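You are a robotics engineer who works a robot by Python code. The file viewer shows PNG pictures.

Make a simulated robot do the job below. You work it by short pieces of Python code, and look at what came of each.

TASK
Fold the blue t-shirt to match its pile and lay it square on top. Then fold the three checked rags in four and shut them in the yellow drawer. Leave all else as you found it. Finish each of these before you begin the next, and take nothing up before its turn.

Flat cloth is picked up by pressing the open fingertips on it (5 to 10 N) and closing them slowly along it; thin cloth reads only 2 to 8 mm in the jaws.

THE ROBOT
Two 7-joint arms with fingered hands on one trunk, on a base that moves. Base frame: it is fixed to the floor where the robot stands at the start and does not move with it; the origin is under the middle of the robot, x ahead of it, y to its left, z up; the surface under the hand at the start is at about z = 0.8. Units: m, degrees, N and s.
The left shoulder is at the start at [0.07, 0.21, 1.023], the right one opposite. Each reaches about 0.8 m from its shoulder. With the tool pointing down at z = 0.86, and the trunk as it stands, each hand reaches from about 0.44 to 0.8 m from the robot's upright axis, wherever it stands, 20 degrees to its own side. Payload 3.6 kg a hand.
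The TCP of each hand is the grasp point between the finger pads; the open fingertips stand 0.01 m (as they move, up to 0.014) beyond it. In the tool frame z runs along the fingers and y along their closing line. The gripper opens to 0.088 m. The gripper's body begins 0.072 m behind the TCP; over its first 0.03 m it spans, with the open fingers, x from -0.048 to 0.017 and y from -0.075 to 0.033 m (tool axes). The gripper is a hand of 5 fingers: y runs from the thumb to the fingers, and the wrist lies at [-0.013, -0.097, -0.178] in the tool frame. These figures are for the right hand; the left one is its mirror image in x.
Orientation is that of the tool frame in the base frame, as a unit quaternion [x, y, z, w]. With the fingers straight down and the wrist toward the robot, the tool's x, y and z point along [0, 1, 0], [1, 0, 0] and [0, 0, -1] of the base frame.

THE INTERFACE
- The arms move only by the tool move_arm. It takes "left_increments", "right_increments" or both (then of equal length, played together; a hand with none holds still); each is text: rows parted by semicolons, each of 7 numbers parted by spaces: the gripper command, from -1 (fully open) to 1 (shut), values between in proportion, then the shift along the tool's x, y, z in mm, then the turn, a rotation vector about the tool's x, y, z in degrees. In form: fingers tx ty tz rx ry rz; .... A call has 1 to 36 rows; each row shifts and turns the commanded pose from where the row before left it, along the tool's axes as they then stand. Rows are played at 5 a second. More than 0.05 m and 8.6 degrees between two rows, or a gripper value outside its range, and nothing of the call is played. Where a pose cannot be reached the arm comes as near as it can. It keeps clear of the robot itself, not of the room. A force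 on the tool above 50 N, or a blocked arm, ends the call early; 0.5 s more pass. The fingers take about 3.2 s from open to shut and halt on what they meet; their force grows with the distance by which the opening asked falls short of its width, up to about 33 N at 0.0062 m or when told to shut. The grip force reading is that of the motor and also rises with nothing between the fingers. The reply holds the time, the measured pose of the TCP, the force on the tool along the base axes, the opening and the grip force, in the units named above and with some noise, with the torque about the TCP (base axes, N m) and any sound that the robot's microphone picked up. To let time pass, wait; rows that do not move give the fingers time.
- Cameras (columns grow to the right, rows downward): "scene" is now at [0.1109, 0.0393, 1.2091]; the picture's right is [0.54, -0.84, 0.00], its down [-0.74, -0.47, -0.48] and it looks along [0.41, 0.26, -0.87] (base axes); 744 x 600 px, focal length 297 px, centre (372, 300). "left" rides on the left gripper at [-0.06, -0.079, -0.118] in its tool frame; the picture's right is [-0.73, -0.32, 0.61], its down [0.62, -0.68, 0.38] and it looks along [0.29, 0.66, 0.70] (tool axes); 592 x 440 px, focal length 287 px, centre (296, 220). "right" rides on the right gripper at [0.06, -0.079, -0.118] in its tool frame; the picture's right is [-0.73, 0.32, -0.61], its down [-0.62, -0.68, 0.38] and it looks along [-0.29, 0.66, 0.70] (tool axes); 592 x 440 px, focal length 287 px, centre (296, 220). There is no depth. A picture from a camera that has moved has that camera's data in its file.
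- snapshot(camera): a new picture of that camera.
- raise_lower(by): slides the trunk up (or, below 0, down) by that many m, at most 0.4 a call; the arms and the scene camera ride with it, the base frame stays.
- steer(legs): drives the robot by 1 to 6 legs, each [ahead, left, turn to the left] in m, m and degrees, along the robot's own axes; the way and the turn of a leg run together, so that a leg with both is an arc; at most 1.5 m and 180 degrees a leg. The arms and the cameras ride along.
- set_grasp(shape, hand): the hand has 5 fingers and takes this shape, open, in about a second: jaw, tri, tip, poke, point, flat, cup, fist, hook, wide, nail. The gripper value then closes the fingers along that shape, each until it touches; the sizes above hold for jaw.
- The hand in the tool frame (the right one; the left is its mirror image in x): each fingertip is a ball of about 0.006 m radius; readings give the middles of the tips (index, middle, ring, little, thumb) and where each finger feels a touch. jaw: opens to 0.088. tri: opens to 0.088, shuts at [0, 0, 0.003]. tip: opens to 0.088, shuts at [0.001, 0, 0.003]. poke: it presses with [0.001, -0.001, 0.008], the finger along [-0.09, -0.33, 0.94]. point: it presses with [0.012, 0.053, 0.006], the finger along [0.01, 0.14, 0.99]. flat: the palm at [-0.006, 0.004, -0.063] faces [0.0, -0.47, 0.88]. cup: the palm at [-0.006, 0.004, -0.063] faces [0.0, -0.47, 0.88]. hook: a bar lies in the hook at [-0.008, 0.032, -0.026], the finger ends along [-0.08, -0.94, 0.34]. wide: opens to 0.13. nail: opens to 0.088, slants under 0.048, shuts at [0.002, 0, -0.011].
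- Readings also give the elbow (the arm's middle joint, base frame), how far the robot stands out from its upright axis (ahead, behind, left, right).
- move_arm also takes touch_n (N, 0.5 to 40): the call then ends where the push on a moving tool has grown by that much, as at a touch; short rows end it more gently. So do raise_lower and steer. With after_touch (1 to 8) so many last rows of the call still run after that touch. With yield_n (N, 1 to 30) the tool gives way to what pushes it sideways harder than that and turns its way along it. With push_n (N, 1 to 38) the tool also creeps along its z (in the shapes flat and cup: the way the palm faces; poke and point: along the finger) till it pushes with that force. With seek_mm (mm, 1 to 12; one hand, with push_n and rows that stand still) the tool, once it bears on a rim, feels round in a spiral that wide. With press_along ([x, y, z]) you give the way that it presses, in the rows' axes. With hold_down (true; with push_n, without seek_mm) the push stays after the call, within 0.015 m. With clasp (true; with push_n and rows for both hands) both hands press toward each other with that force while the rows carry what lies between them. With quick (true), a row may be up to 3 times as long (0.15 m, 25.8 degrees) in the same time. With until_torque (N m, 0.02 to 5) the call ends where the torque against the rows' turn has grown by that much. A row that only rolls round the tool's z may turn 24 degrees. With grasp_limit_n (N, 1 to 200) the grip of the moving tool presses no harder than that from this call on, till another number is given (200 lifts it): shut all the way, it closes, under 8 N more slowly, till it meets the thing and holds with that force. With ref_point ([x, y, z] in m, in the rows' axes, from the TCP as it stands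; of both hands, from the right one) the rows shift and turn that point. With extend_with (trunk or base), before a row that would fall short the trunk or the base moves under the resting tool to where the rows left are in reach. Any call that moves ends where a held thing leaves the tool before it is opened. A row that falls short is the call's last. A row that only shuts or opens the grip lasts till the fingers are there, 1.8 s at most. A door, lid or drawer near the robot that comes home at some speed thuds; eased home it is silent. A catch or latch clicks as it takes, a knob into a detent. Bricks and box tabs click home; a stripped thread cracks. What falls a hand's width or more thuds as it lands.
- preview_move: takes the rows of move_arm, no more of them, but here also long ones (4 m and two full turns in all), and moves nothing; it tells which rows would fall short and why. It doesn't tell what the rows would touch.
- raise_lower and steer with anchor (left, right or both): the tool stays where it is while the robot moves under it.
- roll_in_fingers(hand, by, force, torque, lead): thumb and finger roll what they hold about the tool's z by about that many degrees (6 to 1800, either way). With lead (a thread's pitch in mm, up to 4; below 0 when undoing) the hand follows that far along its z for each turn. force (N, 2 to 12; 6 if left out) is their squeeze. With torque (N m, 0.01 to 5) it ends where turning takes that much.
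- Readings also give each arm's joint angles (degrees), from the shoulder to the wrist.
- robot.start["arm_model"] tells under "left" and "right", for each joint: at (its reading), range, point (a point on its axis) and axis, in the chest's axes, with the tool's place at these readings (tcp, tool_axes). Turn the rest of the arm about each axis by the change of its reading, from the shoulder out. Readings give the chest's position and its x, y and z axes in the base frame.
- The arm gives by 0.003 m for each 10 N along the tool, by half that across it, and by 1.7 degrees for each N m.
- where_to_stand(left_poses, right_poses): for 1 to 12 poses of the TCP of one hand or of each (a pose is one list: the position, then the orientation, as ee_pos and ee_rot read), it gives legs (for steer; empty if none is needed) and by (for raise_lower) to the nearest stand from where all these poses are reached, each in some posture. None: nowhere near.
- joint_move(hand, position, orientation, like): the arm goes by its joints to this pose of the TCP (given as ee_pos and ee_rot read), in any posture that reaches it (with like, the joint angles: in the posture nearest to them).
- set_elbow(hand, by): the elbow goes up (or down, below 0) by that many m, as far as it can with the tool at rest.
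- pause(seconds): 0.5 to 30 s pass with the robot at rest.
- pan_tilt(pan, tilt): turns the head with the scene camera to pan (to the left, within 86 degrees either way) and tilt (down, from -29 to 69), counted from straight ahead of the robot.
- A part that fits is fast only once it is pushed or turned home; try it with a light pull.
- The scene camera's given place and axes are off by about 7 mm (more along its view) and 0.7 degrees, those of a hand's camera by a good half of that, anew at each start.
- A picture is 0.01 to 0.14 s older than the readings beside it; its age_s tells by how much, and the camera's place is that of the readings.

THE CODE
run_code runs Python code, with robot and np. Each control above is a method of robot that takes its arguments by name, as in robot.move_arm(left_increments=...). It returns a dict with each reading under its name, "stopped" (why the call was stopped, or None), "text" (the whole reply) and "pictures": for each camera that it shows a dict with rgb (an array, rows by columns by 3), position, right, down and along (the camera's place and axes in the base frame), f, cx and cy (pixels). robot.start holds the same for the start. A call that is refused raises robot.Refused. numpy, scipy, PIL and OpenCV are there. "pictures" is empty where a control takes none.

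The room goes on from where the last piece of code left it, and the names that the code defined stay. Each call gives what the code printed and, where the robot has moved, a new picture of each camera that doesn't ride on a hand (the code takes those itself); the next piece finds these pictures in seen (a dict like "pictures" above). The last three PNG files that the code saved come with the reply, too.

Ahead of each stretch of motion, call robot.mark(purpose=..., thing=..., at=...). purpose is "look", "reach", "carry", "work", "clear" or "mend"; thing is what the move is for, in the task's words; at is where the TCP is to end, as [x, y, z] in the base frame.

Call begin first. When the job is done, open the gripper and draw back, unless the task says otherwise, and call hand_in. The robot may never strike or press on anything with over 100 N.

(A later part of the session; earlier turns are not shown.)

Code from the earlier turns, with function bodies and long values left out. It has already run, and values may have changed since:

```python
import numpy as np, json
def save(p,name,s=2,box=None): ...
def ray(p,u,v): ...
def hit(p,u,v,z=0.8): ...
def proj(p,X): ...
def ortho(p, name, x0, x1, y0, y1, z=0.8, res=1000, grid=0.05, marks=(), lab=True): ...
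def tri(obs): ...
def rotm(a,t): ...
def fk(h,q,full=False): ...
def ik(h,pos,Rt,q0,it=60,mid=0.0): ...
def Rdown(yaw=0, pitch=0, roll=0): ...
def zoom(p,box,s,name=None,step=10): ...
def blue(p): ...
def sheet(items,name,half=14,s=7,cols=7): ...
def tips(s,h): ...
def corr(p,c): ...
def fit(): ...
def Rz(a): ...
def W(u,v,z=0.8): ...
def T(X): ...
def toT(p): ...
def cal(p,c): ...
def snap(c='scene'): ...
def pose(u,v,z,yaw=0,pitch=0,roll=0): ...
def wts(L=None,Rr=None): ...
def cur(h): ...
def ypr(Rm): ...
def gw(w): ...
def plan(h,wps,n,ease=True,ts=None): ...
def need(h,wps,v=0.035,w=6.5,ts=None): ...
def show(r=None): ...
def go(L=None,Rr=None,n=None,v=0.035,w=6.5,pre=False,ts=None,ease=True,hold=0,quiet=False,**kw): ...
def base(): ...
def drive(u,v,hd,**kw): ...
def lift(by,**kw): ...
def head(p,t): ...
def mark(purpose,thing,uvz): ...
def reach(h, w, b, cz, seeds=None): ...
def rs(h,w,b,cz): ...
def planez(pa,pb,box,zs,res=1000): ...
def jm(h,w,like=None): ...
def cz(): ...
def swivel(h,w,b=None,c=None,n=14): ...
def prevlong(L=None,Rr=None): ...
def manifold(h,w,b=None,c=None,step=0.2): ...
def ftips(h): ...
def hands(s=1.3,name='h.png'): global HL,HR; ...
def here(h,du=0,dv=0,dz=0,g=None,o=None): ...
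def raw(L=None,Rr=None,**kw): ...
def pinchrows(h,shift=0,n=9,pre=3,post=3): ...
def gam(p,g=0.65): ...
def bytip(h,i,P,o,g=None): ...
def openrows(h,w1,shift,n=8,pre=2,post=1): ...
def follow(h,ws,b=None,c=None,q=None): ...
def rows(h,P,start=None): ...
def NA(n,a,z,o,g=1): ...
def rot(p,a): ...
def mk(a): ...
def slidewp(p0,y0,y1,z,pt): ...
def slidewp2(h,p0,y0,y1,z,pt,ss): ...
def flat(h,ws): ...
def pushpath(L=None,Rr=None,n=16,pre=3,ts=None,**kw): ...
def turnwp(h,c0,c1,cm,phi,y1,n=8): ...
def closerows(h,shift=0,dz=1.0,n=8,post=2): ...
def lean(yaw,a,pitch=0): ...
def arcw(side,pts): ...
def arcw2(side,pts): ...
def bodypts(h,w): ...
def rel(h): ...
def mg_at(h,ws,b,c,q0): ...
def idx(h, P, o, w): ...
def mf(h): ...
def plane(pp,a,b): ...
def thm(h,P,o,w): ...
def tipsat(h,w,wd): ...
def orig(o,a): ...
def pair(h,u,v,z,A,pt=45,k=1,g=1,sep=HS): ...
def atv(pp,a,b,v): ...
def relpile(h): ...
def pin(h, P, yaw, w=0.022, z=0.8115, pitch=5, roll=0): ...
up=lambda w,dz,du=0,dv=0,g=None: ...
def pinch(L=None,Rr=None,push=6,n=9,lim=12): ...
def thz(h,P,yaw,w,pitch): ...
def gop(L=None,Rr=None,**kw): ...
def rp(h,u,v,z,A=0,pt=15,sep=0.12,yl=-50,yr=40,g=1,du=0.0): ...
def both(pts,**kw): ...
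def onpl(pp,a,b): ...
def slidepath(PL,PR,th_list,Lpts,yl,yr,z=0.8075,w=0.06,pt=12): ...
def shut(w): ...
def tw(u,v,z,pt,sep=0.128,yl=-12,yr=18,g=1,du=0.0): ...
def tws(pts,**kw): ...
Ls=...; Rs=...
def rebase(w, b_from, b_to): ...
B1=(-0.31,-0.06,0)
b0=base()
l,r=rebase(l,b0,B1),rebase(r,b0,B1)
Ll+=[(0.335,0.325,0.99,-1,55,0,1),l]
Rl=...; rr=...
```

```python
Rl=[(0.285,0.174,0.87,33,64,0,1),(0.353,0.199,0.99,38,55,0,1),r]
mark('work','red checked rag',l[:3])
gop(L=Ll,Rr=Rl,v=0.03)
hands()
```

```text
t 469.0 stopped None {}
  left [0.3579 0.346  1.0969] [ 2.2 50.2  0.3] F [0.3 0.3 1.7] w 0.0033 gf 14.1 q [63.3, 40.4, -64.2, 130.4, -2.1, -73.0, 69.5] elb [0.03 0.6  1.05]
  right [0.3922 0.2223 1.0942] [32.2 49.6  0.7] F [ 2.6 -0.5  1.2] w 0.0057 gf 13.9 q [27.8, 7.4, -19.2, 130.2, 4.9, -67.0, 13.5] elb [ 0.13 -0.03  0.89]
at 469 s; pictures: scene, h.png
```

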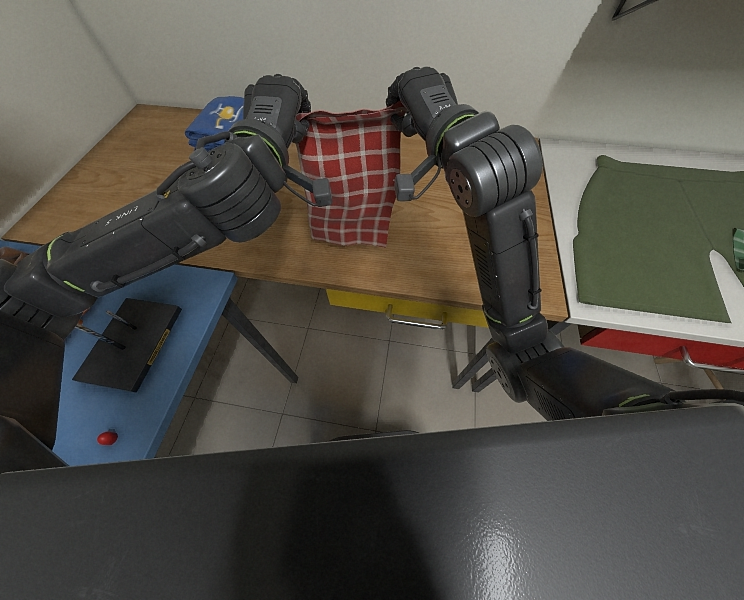

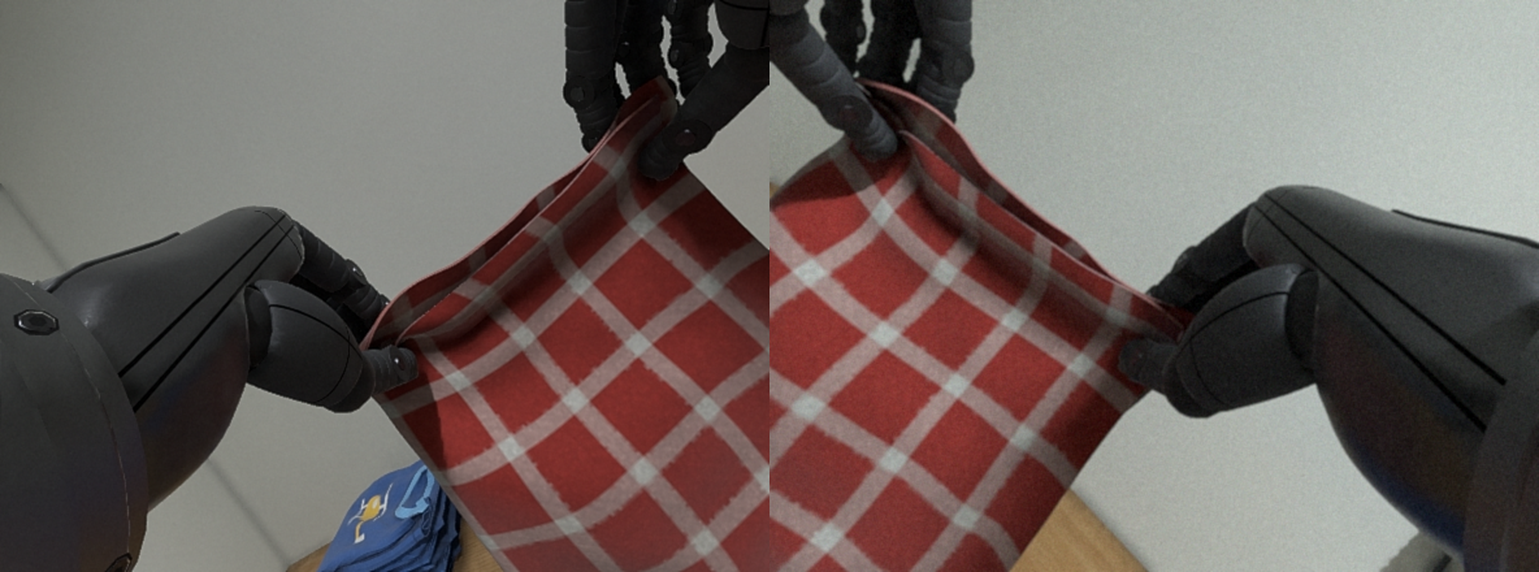

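```python
mark('carry','red checked rag',(0.245,-0.06,1.095))
drive(*B1)
print(base()); hands()
p=snap('scene')
```

```text
base [-0.315 -0.061  0.2  ] None [0.58, 0.27, 0.46, 0.3]
[-0.31502049 -0.06058543  0.2       ]
at 473 s; pictures: scene, h.png
```

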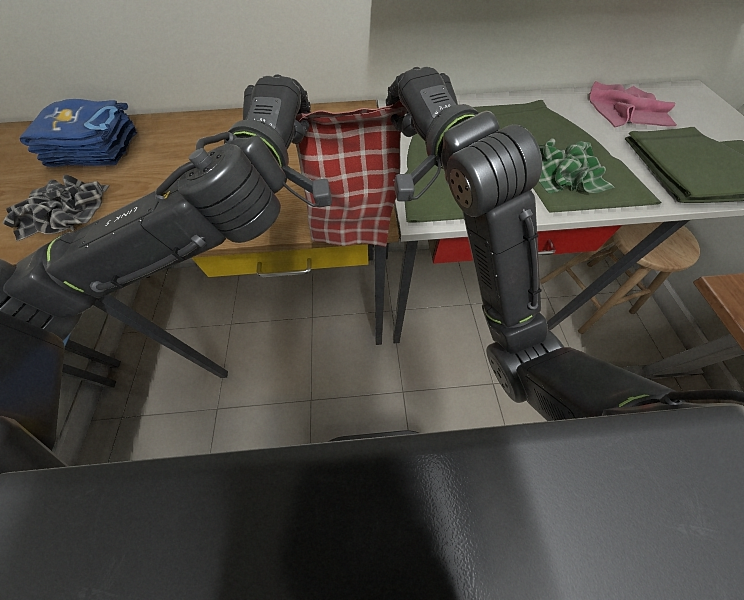

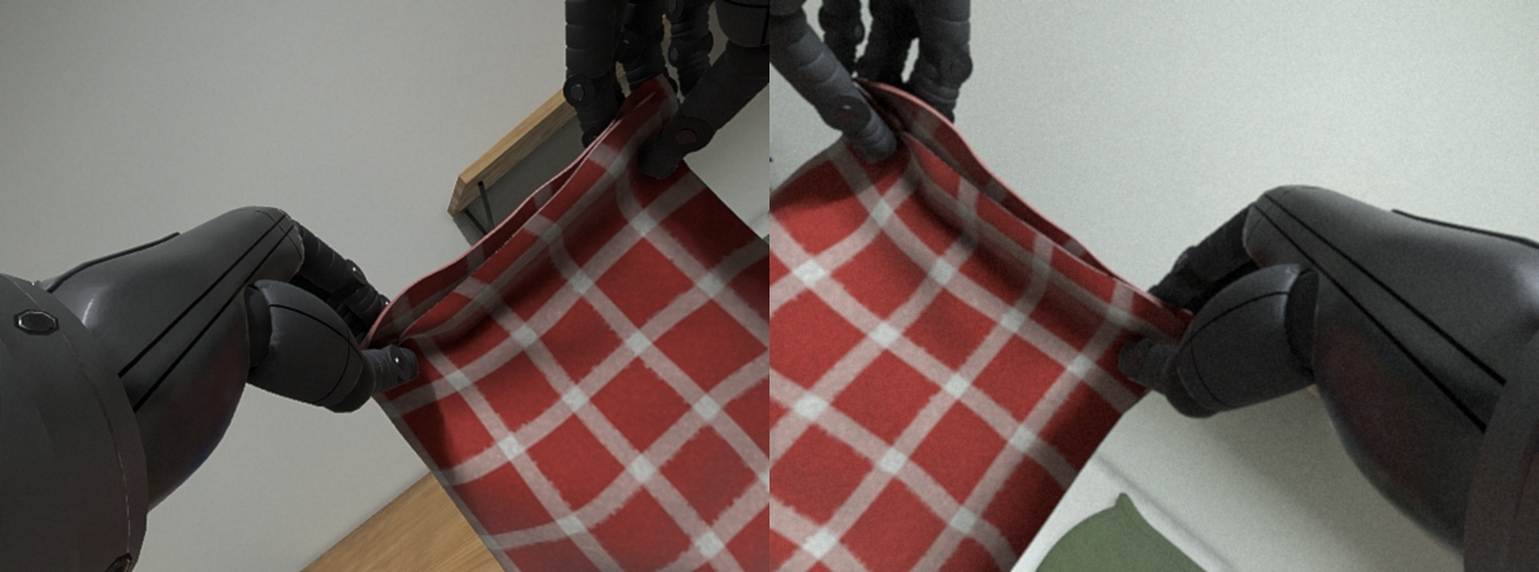

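```python
p=snap('scene')
zoom(p,(280,90,440,270),6,'a.png')
def atu(pp,x,y,u):
    o=T(pp['position']) if False else None
    a=hit(pp,x,y,0.8); b=hit(pp,x,y,0.9); t=(u-a[0])/(b[0]-a[0]); return a+t*(b-a)
for x,y in [(311,240),(350,244),(388,244)]:
    print([np.round(atu(p,x,y,u),3) for u in (0.245,0.255,0.265)])
print(cur('left'),cur('right'))
for nm,x,y,z in [('orange corner',695,277,0.8),('orange e',744,345,0.8),('wood R front',400,241,0.8),('white front',744,214,0.8),('stool',660,245,0.45)]:
    print(nm,np.round(hit(p,x,y,z),3))
ortho(p,'o.png',0.2,0.95,-1.2,-0.15,z=0.81,res=1200)
```

```text
[array([0.245, 0.042, 0.845]), array([0.255, 0.044, 0.834]), array([0.265, 0.046, 0.823])]
[array([ 0.245, -0.041,  0.823]), array([ 0.255, -0.04 ,  0.812]), array([ 0.265, -0.04 ,  0.8  ])]
[array([ 0.245, -0.126,  0.814]), array([ 0.255, -0.127,  0.802]), array([ 0.265, -0.129,  0.79 ])]
(array([0.23978324, 0.00212786, 1.097     ]), array([[ 0.21249514,  0.62537735,  0.7508322 ],
       [ 0.97716144, -0.13690064, -0.162523  ],
       [ 0.0011512 ,  0.76821962, -0.64018535]])) (array([ 0.24171333, -0.12672603,  1.0947    ]), array([[-0.3108292 ,  0.61718725,  0.72281748],
       [ 0.95043456,  0.19566684,  0.24163739],
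       [ 0.00770411,  0.76209867, -0.64741506]]))
orange corner [ 0.108 -0.768  0.8  ]
orange e [-0.046 -0.766  0.8  ]
wood R front [ 0.263 -0.156  0.8  ]
white front [ 0.271 -0.995  0.8  ]
stool [ 0.451 -1.188  0.45 ]
at 474 s; pictures: a.png, o.png
```

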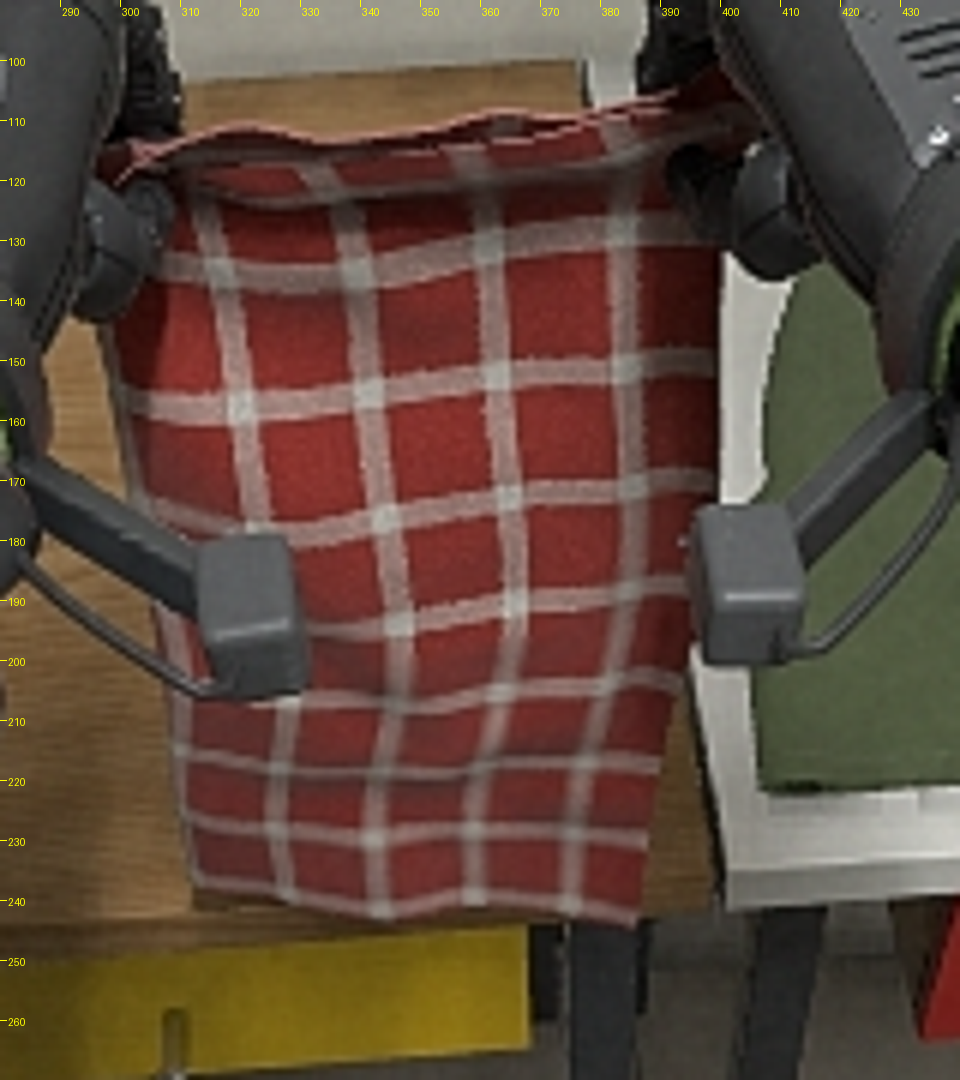

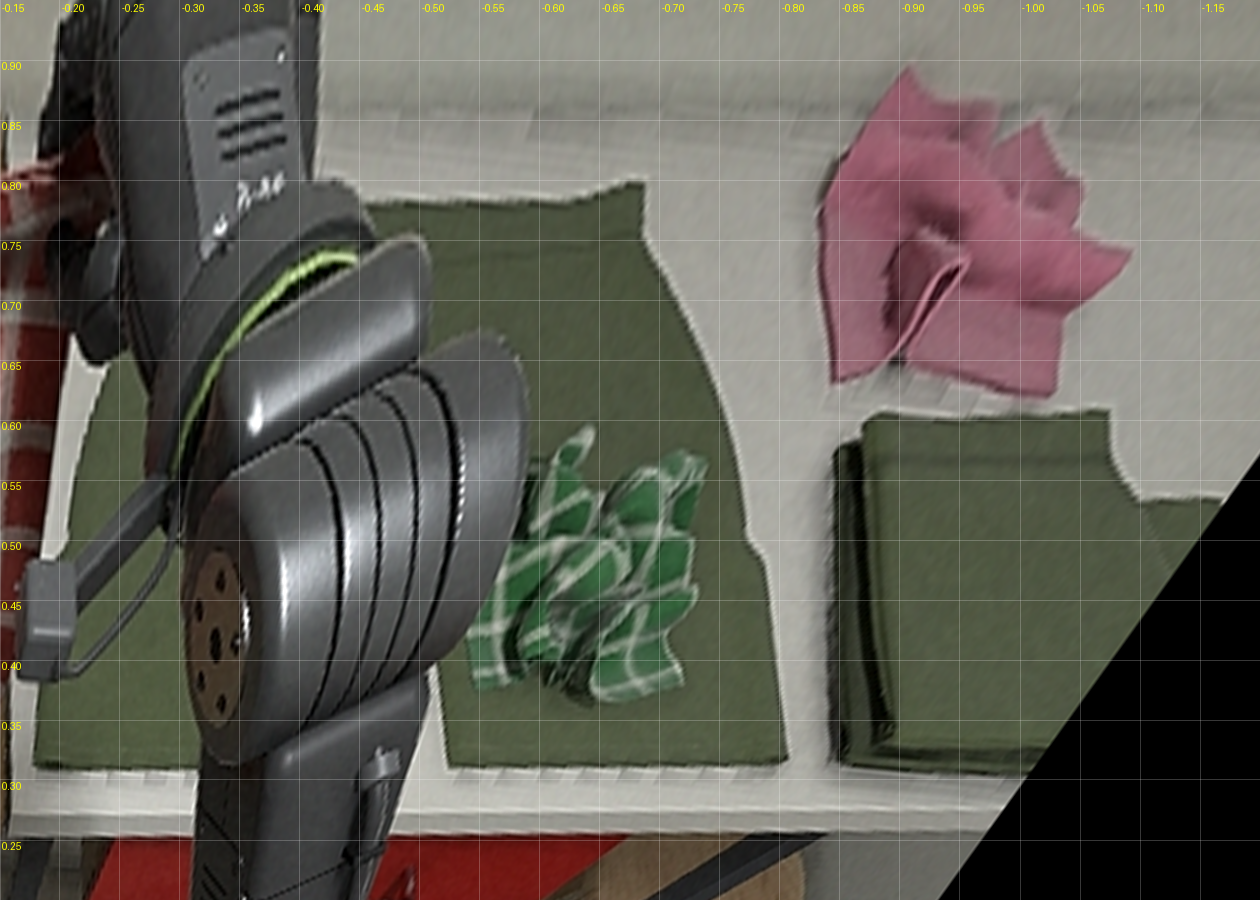

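```python
Ls,Rs=tws([(0.238,-0.07,1.051,50),(0.285,-0.07,1.046,50),(0.325,-0.07,1.024,50),(0.385,-0.07,0.964,51),(0.432,-0.07,0.902,52)])
mark('work','red checked rag',(0.432,-0.07,0.902))
gop(L=Ls[:1],Rr=Rs[:1],v=0.015)
gop(L=Ls[1:],Rr=Rs[1:],v=0.016)
hands(); p=snap('scene'); ortho(p,'o.png',0.15,0.55,-0.3,0.2,z=0.803,res=2000)
```

```text
t 475.2 stopped None {}
  left [ 0.2388 -0.0058  1.0508] [-12.2  50.2   0.1] F [0.4 0.9 2.4] w 0.0033 gf 13.8 q [57.0, 39.5, -67.3, 128.9, -11.1, -70.7, 72.4] elb [-0.02  0.32  1.02]
  right [ 0.2388 -0.1338  1.0508] [17.7 50.1  0.5] F [ 2.3 -2.   1.3] w 0.0057 gf 13.3 q [20.6, 12.9, -21.0, 130.1, 3.1, -57.8, 17.3] elb [-0.11 -0.33  0.88]
t 480.4 stopped None {}
  left [ 0.4312 -0.0049  0.9008] [-12.1  51.6   0.3] F [ 0.  -0.8  2.3] w 0.0033 gf 13.7 q [52.2, 18.0, -64.0, 65.8, -43.0, -29.0, 97.0] elb [0.   0.22 0.98]
  right [ 0.4321 -0.1342  0.9013] [18.2 51.6 -0.5] F [ 1.9 -0.6  1.9] w 0.0057 gf 14.2 q [37.5, 8.1, -26.7, 66.1, 1.8, -9.3, 19.8] elb [-0.03 -0.3   0.92]
at 480 s; pictures: scene, h.png, o.png
```

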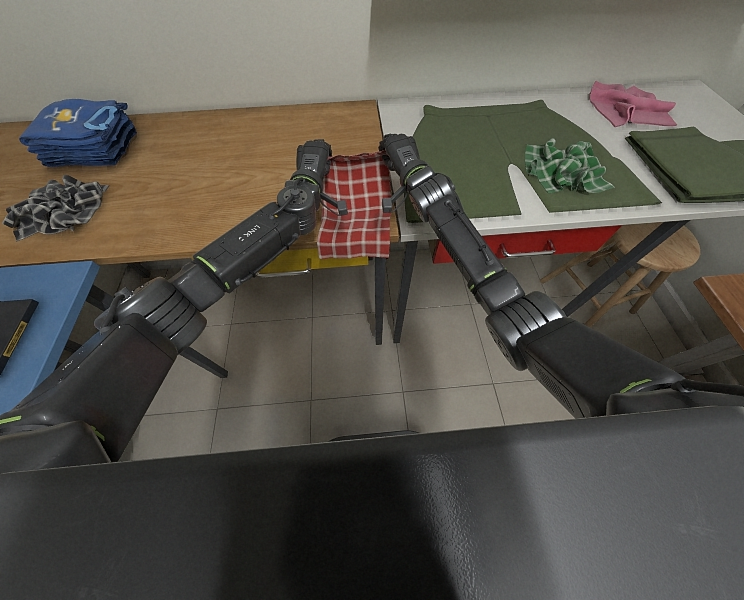

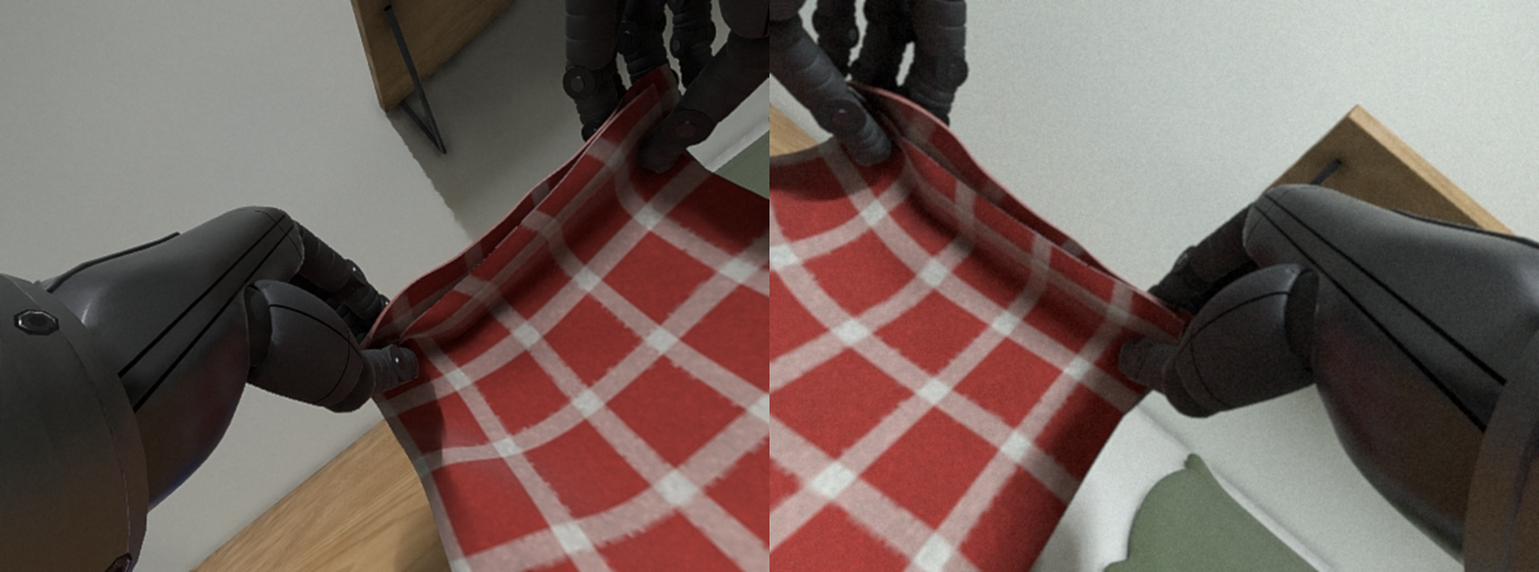

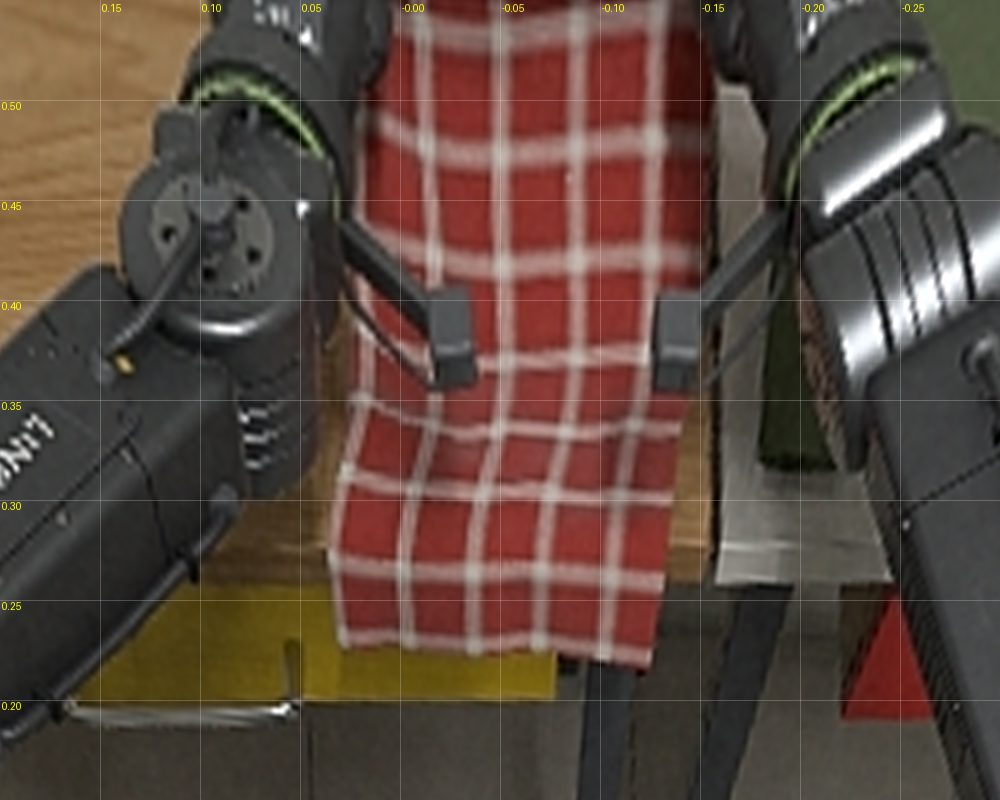

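```python
zoom(p,(290,140,420,275),7,'a.png')
Ls,Rs=tws([(0.47,-0.063,0.885,53),(0.497,-0.06,0.875,55)])
follow('left',Ls); follow('right',Rs)
rr=go(L=Ls,Rr=Rs,v=0.012,pre=True)
```

```text
left [0.47, 0.001, 0.885, -12.0, 53.0, 0.0] [ 55   6 -55  39 -81 -17 128] err 0.000 mg 29 elb [0.01 0.16 0.99] wr [0.28 0.05 0.91]
   left [0.497, 0.004, 0.875, -12.0, 55.0, 0.0] [ 66  -4 -83   8 -99 -26 172] err 0.035 mg 0 elb [0.03 0.1  1.03] wr [0.3  0.06 0.92]
   right [0.47, -0.127, 0.885, 18.0, 53.0, 0.0] [ 50   2 -29  38   6   7  18] err 0.000 mg 25 elb [ 0.   -0.27  0.97] wr [ 0.28 -0.2   0.91]
   right [0.497, -0.124, 0.875, 18.0, 55.0, 0.0] [ 67  -4 -75   3  49  27  19] err 0.031 mg 1 elb [ 0.04 -0.22  1.04] wr [ 0.3  -0.21  0.92]
8 rows: left hand would fall short: row 8 (row 8: joint 7 at its end (1 is at the shoulder); short by 0.007 m and 0.0 degrees; the last pose is in reach with the trunk moved by -0.05 m; with extend_with the robot looks for a place from which the rows are in reach)
right hand would fall short: row 8 (row 8: the arm is stretched; short by 0.005 m and 0.0 degrees; the last pose is in reach with the trunk moved by -0.05 m; with extend_with the robot looks for a place from which the rows are in reach)
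left fingertips at the last pose, as now bent (base frame): [[0.495, 0.092, 0.882], [0.495, 0.105, 0.881], [0.49, 0.119, 0.877], [0.483, 0.132, 0.885], [0.487, 0.095, 0.871]]
right fingertips at the last pose, as now bent (base frame): [[0.515, -0.024, 0.882], [0.52, -0.036, 0.882], [0.524, -0.05, 0.88], [0.523, -0.065, 0.886], [0.509, -0.031, 0.874]]
at 480 s; pictures: scene, a.png
```

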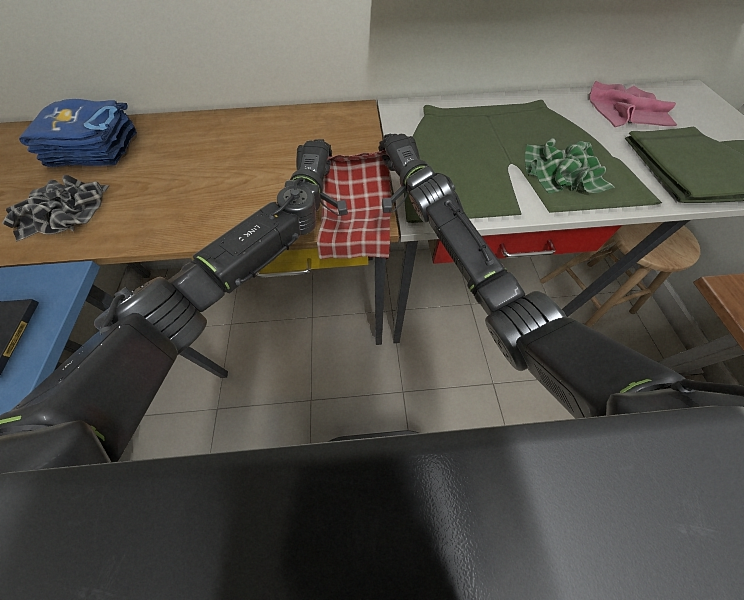

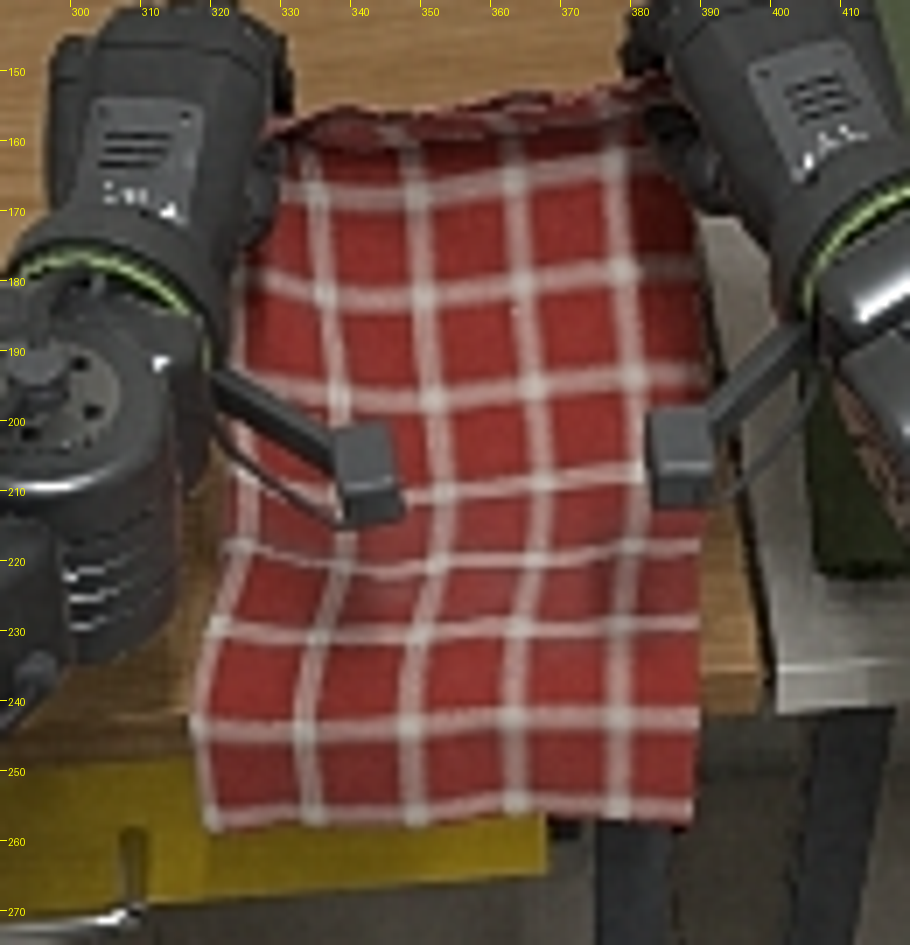

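```python
mark('work','red checked rag',(0.487,-0.065,0.90))
drive(-0.26,-0.055,0)
print(base(),cur('left')[0],cur('right')[0])
p=snap('scene'); ortho(p,'o.png',0.15,0.6,-0.3,0.2,z=0.803,res=2000)
```

```text
base [-0.26  -0.057  0.2  ] None [0.76, 0.27, 0.36, 0.31]
[-0.25961843 -0.05701579  0.2       ] [ 4.86804528e-01 -5.57870329e-04  9.00300000e-01] [ 0.48709466 -0.13002047  0.9012    ]
at 482 s; pictures: scene, o.png
```

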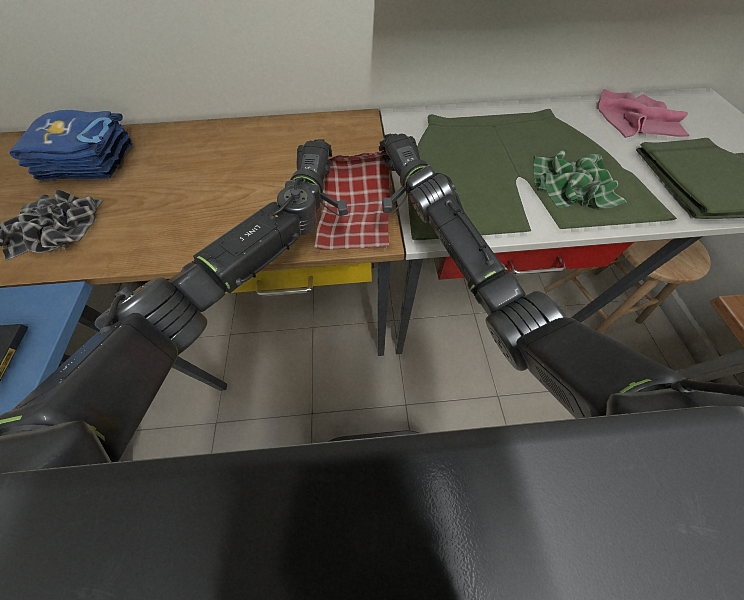

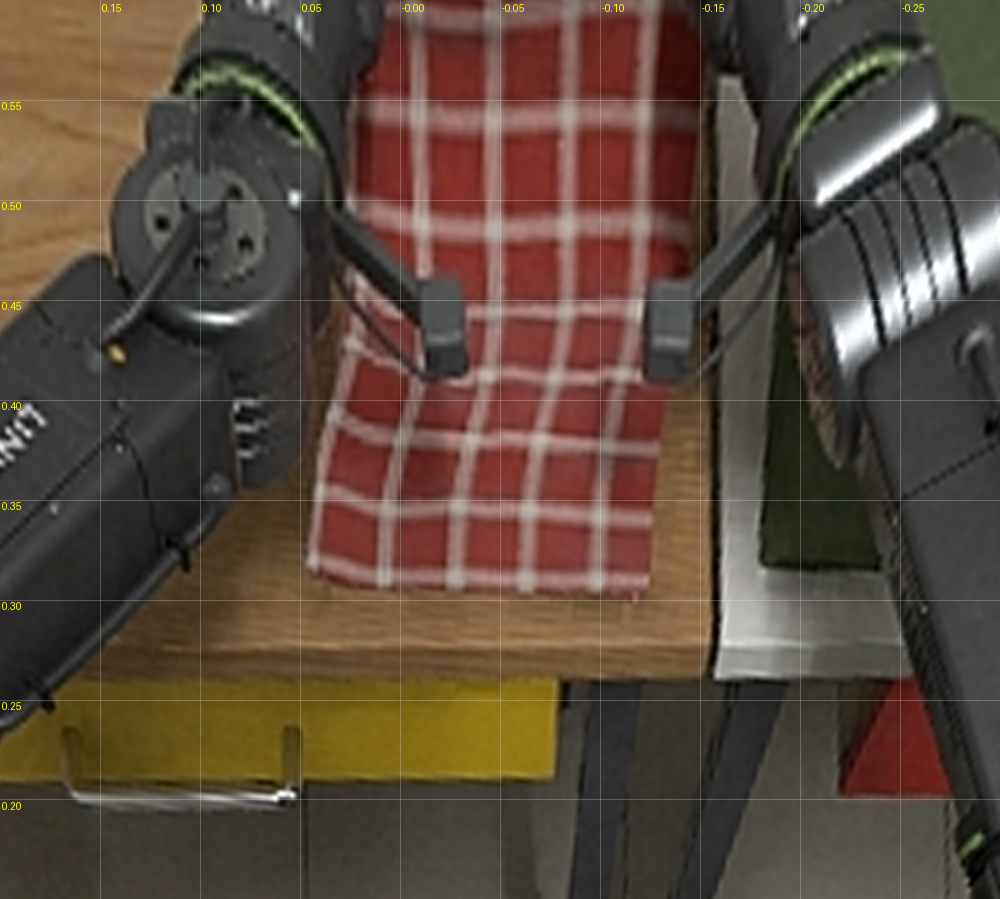

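```python
Ls,Rs=tws([(0.485,-0.06,0.875,50),(0.45,-0.055,0.885,46),(0.39,-0.045,0.88,40),(0.352,-0.038,0.856,35)],du=0.002)
gop(L=Ls,Rr=Rs,v=0.015)
p=snap('scene'); ortho(p,'o.png',0.2,0.55,-0.25,0.15,z=0.803,res=2500); hands()
```

```text
t 486.4 stopped None {}
  left [0.3537 0.0262 0.8566] [-12.1  35.    0.2] F [ 0.5 -0.1  1.7] w 0.0033 gf 13.9 q [47.3, 36.5, -72.3, 101.3, -13.4, -49.6, 78.0] elb [0.01 0.32 0.98]
  right [ 0.3501 -0.1016  0.8567] [18.  35.   0.1] F [ 1.9 -1.1  1.4] w 0.0057 gf 14.3 q [19.8, 13.4, -31.1, 100.0, -2.3, -40.8, 24.7] elb [-0.06 -0.32  0.88]
at 486 s; pictures: scene, o.png, h.png
```

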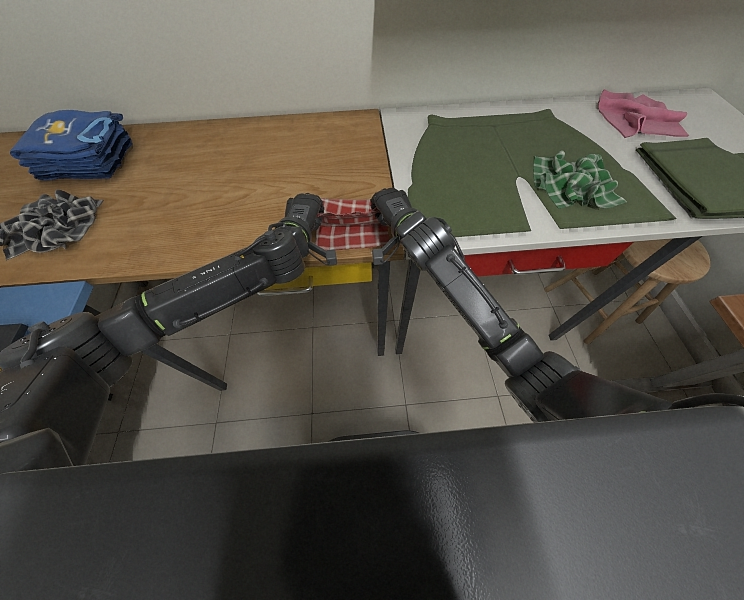

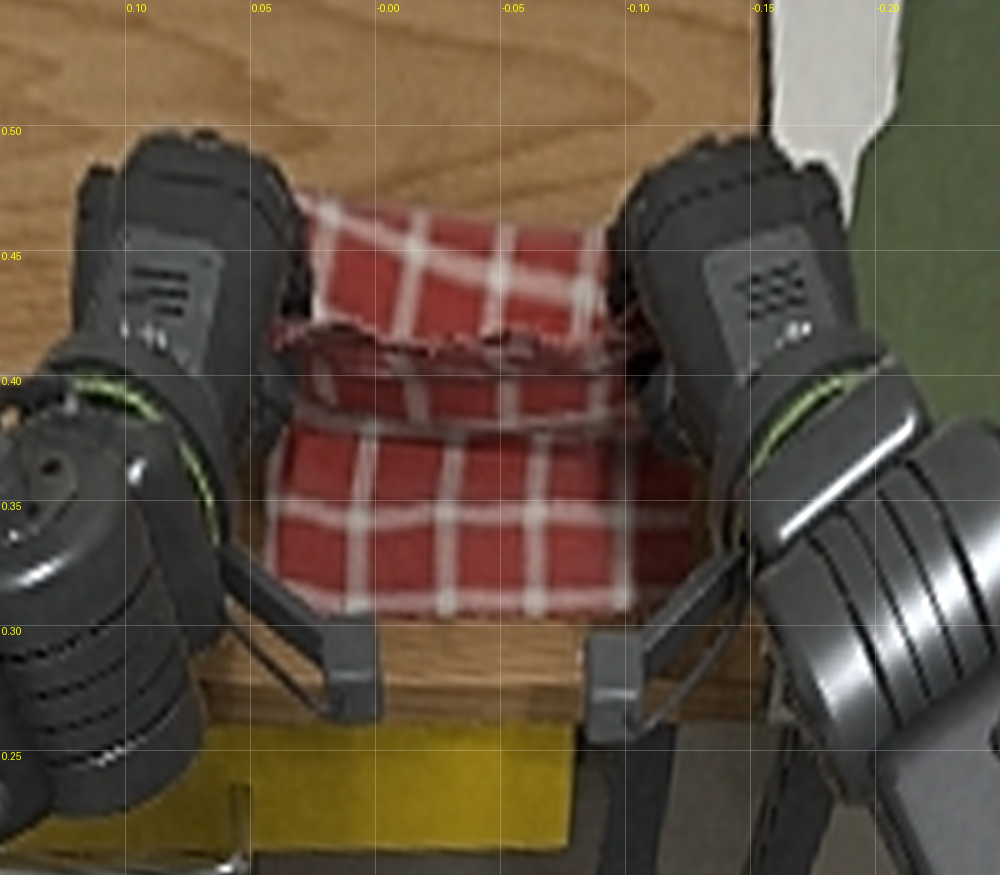

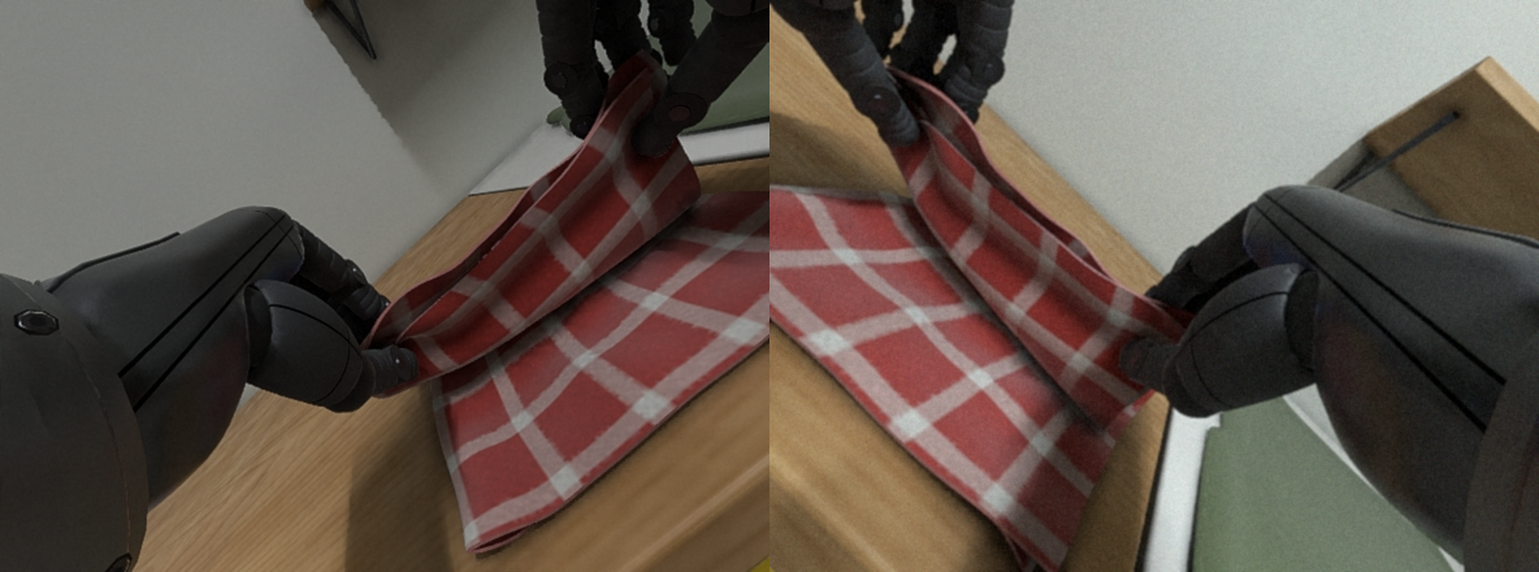

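```python
print(hit(HL,475/1.3,553/1.3,0.803),hit(HR,288/1.3,570/1.3,0.803),hit(HL,769/1.3,345/1.3,0.803))
f0=(mf('left'),mf('right'))
Ls,Rs=tws([(0.333,-0.039,0.836,32),(0.323,-0.039,0.8165,30)],du=0.002,sep=0.13)
gop(L=Ls,Rr=Rs,v=0.01,hold=2)
print(mf('left')-f0[0],mf('right')-f0[1],ftips('left')[[0,4]],ftips('right')[[0,4]])
p=snap('scene'); ortho(p,'o.png',0.2,0.55,-0.25,0.15,z=0.803,res=2500); hands()
```

```text
[0.30842484 0.04436639 0.803     ] [ 0.30268974 -0.12710929  0.803     ] [ 0.30112477 -0.06350687  0.803     ]
t 488.2 stopped None {}
  left [0.3244 0.0256 0.8166] [-12.   30.3  -0.2] F [ 0.2 -1.5  1.5] w 0.0033 gf 14.0 q [44.4, 37.1, -74.6, 102.2, -13.0, -50.8, 78.9] elb [0.   0.32 0.97]
  right [ 0.32   -0.1036  0.8172] [18.1 30.3 -0.1] F [1.7 0.4 3.1] w 0.0057 gf 14.0 q [15.1, 14.2, -31.9, 101.3, -3.2, -42.3, 24.8] elb [-0.08 -0.33  0.87]
[-0.1  -1.61 -0.52] [-0.22  1.39  1.39] [[0.33221621 0.02011146 0.81789346]
 [0.32112808 0.02532952 0.8125432 ]] [[ 0.32790042 -0.09726678  0.81879379]
 [ 0.31814935 -0.10297746  0.81490085]]
at 488 s; pictures: scene, o.png, h.png
```

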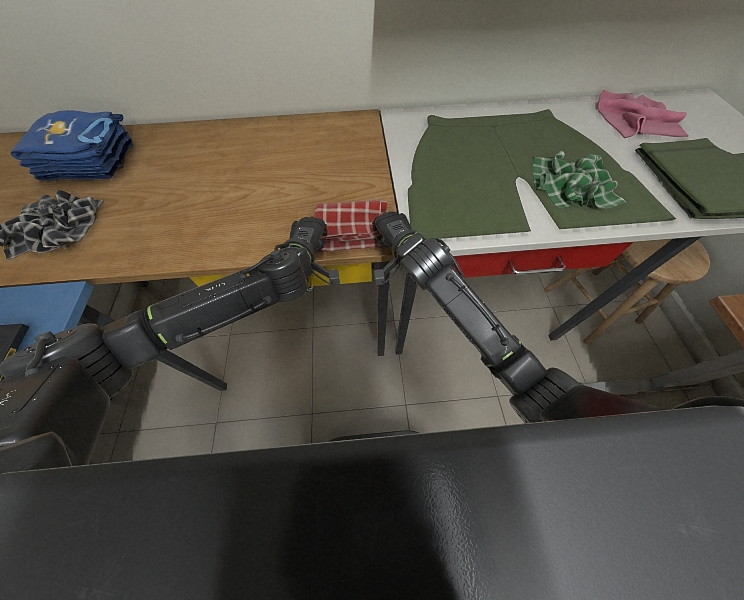

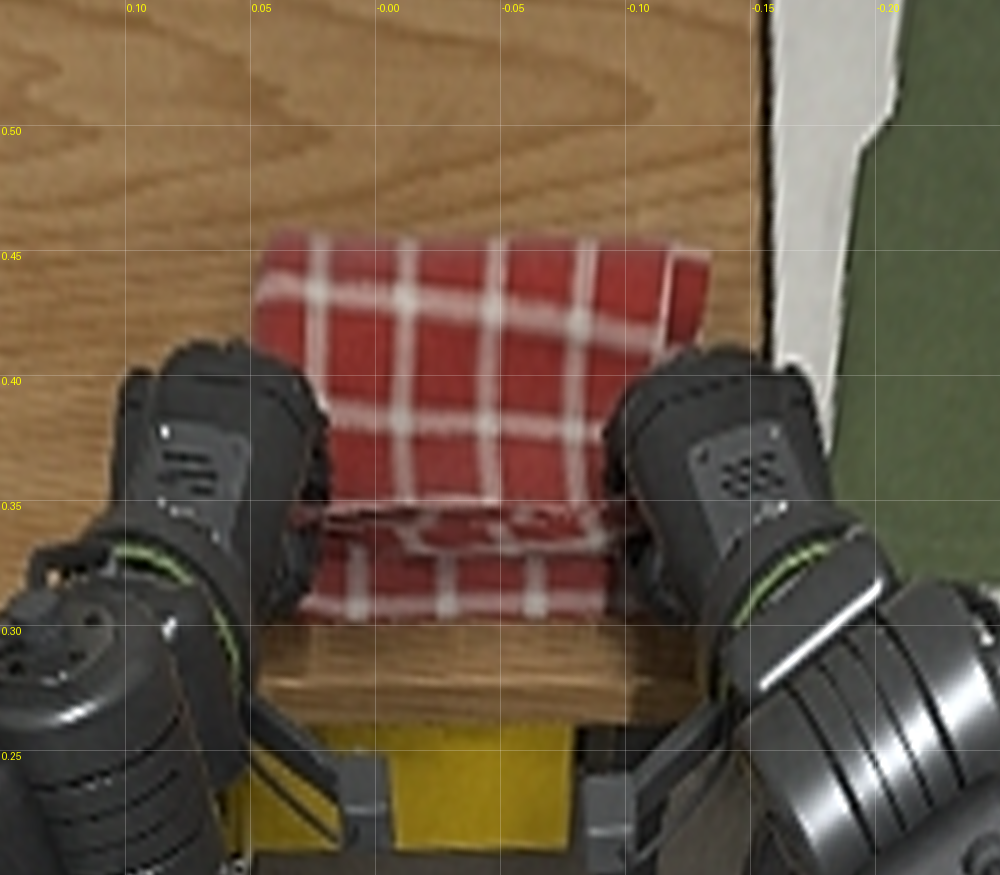

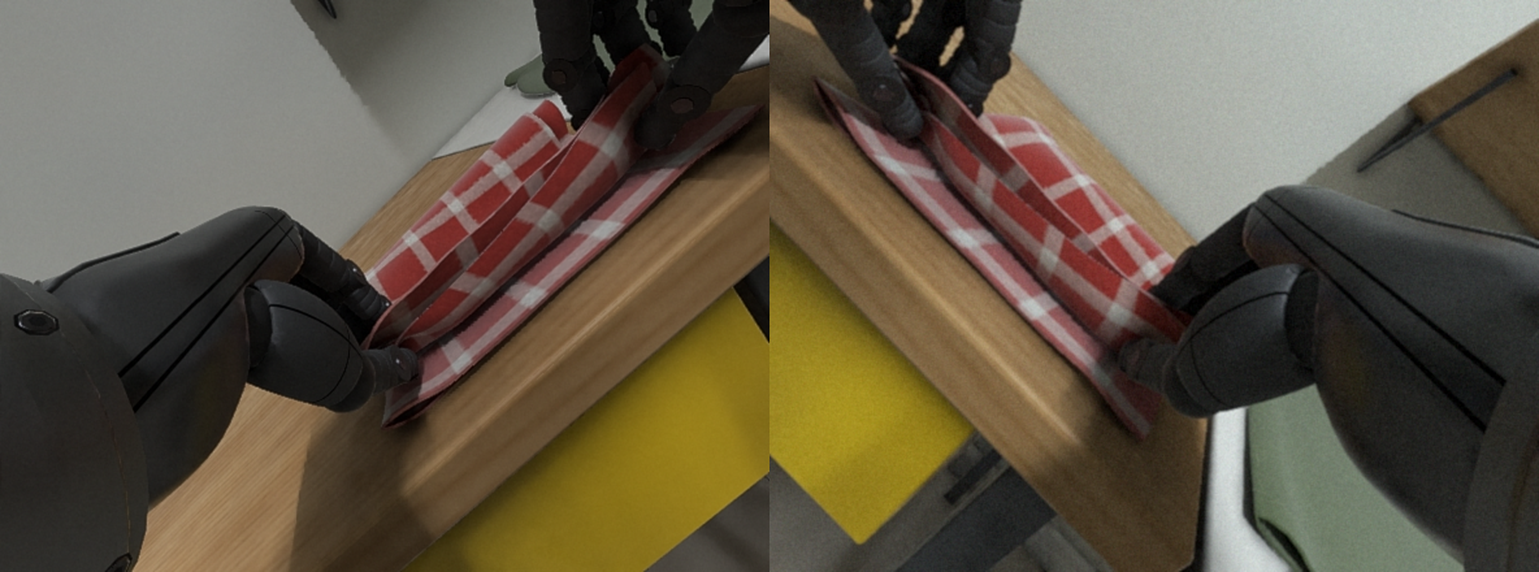

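```python
Ls=[(0.323,0.024,0.8128,-12,30,0,1),(0.300,0.016,0.8128,-12,30,0,1)]
Rs=[(0.319,-0.103,0.8128,18,30,0,1),(0.298,-0.111,0.8128,18,30,0,1)]
gop(L=Ls,Rr=Rs,n=6,hold=2)
print(mf('left')-f0[0],mf('right')-f0[1],ftips('left')[[0,4]],ftips('right')[[0,4]])
p=snap('scene'); ortho(p,'o.png',0.2,0.55,-0.25,0.15,z=0.803,res=2500); hands()
```

```text
t 489.9 stopped None {}
  left [0.301  0.0167 0.8135] [-11.9  30.    0. ] F [1.1 1.3 4.4] w 0.0024 gf 14.0 q [41.9, 37.1, -74.7, 106.2, -15.3, -54.7, 78.8] elb [-0.01  0.32  0.96]
  right [ 0.2982 -0.1108  0.8133] [17.9 29.7  0.2] F [ 2.  -1.2  1.9] w 0.0057 gf 13.5 q [11.4, 15.9, -31.3, 105.8, -3.6, -43.2, 25.1] elb [-0.1  -0.33  0.86]
[0.63 0.94 2.43] [-0.09 -0.2   0.53] [[0.30960684 0.00845718 0.81437332]
 [0.29707789 0.01570721 0.80920396]] [[ 0.30612684 -0.10449223  0.81481529]
 [ 0.29632677 -0.11018573  0.81102153]]
at 490 s; pictures: scene, o.png, h.png
```

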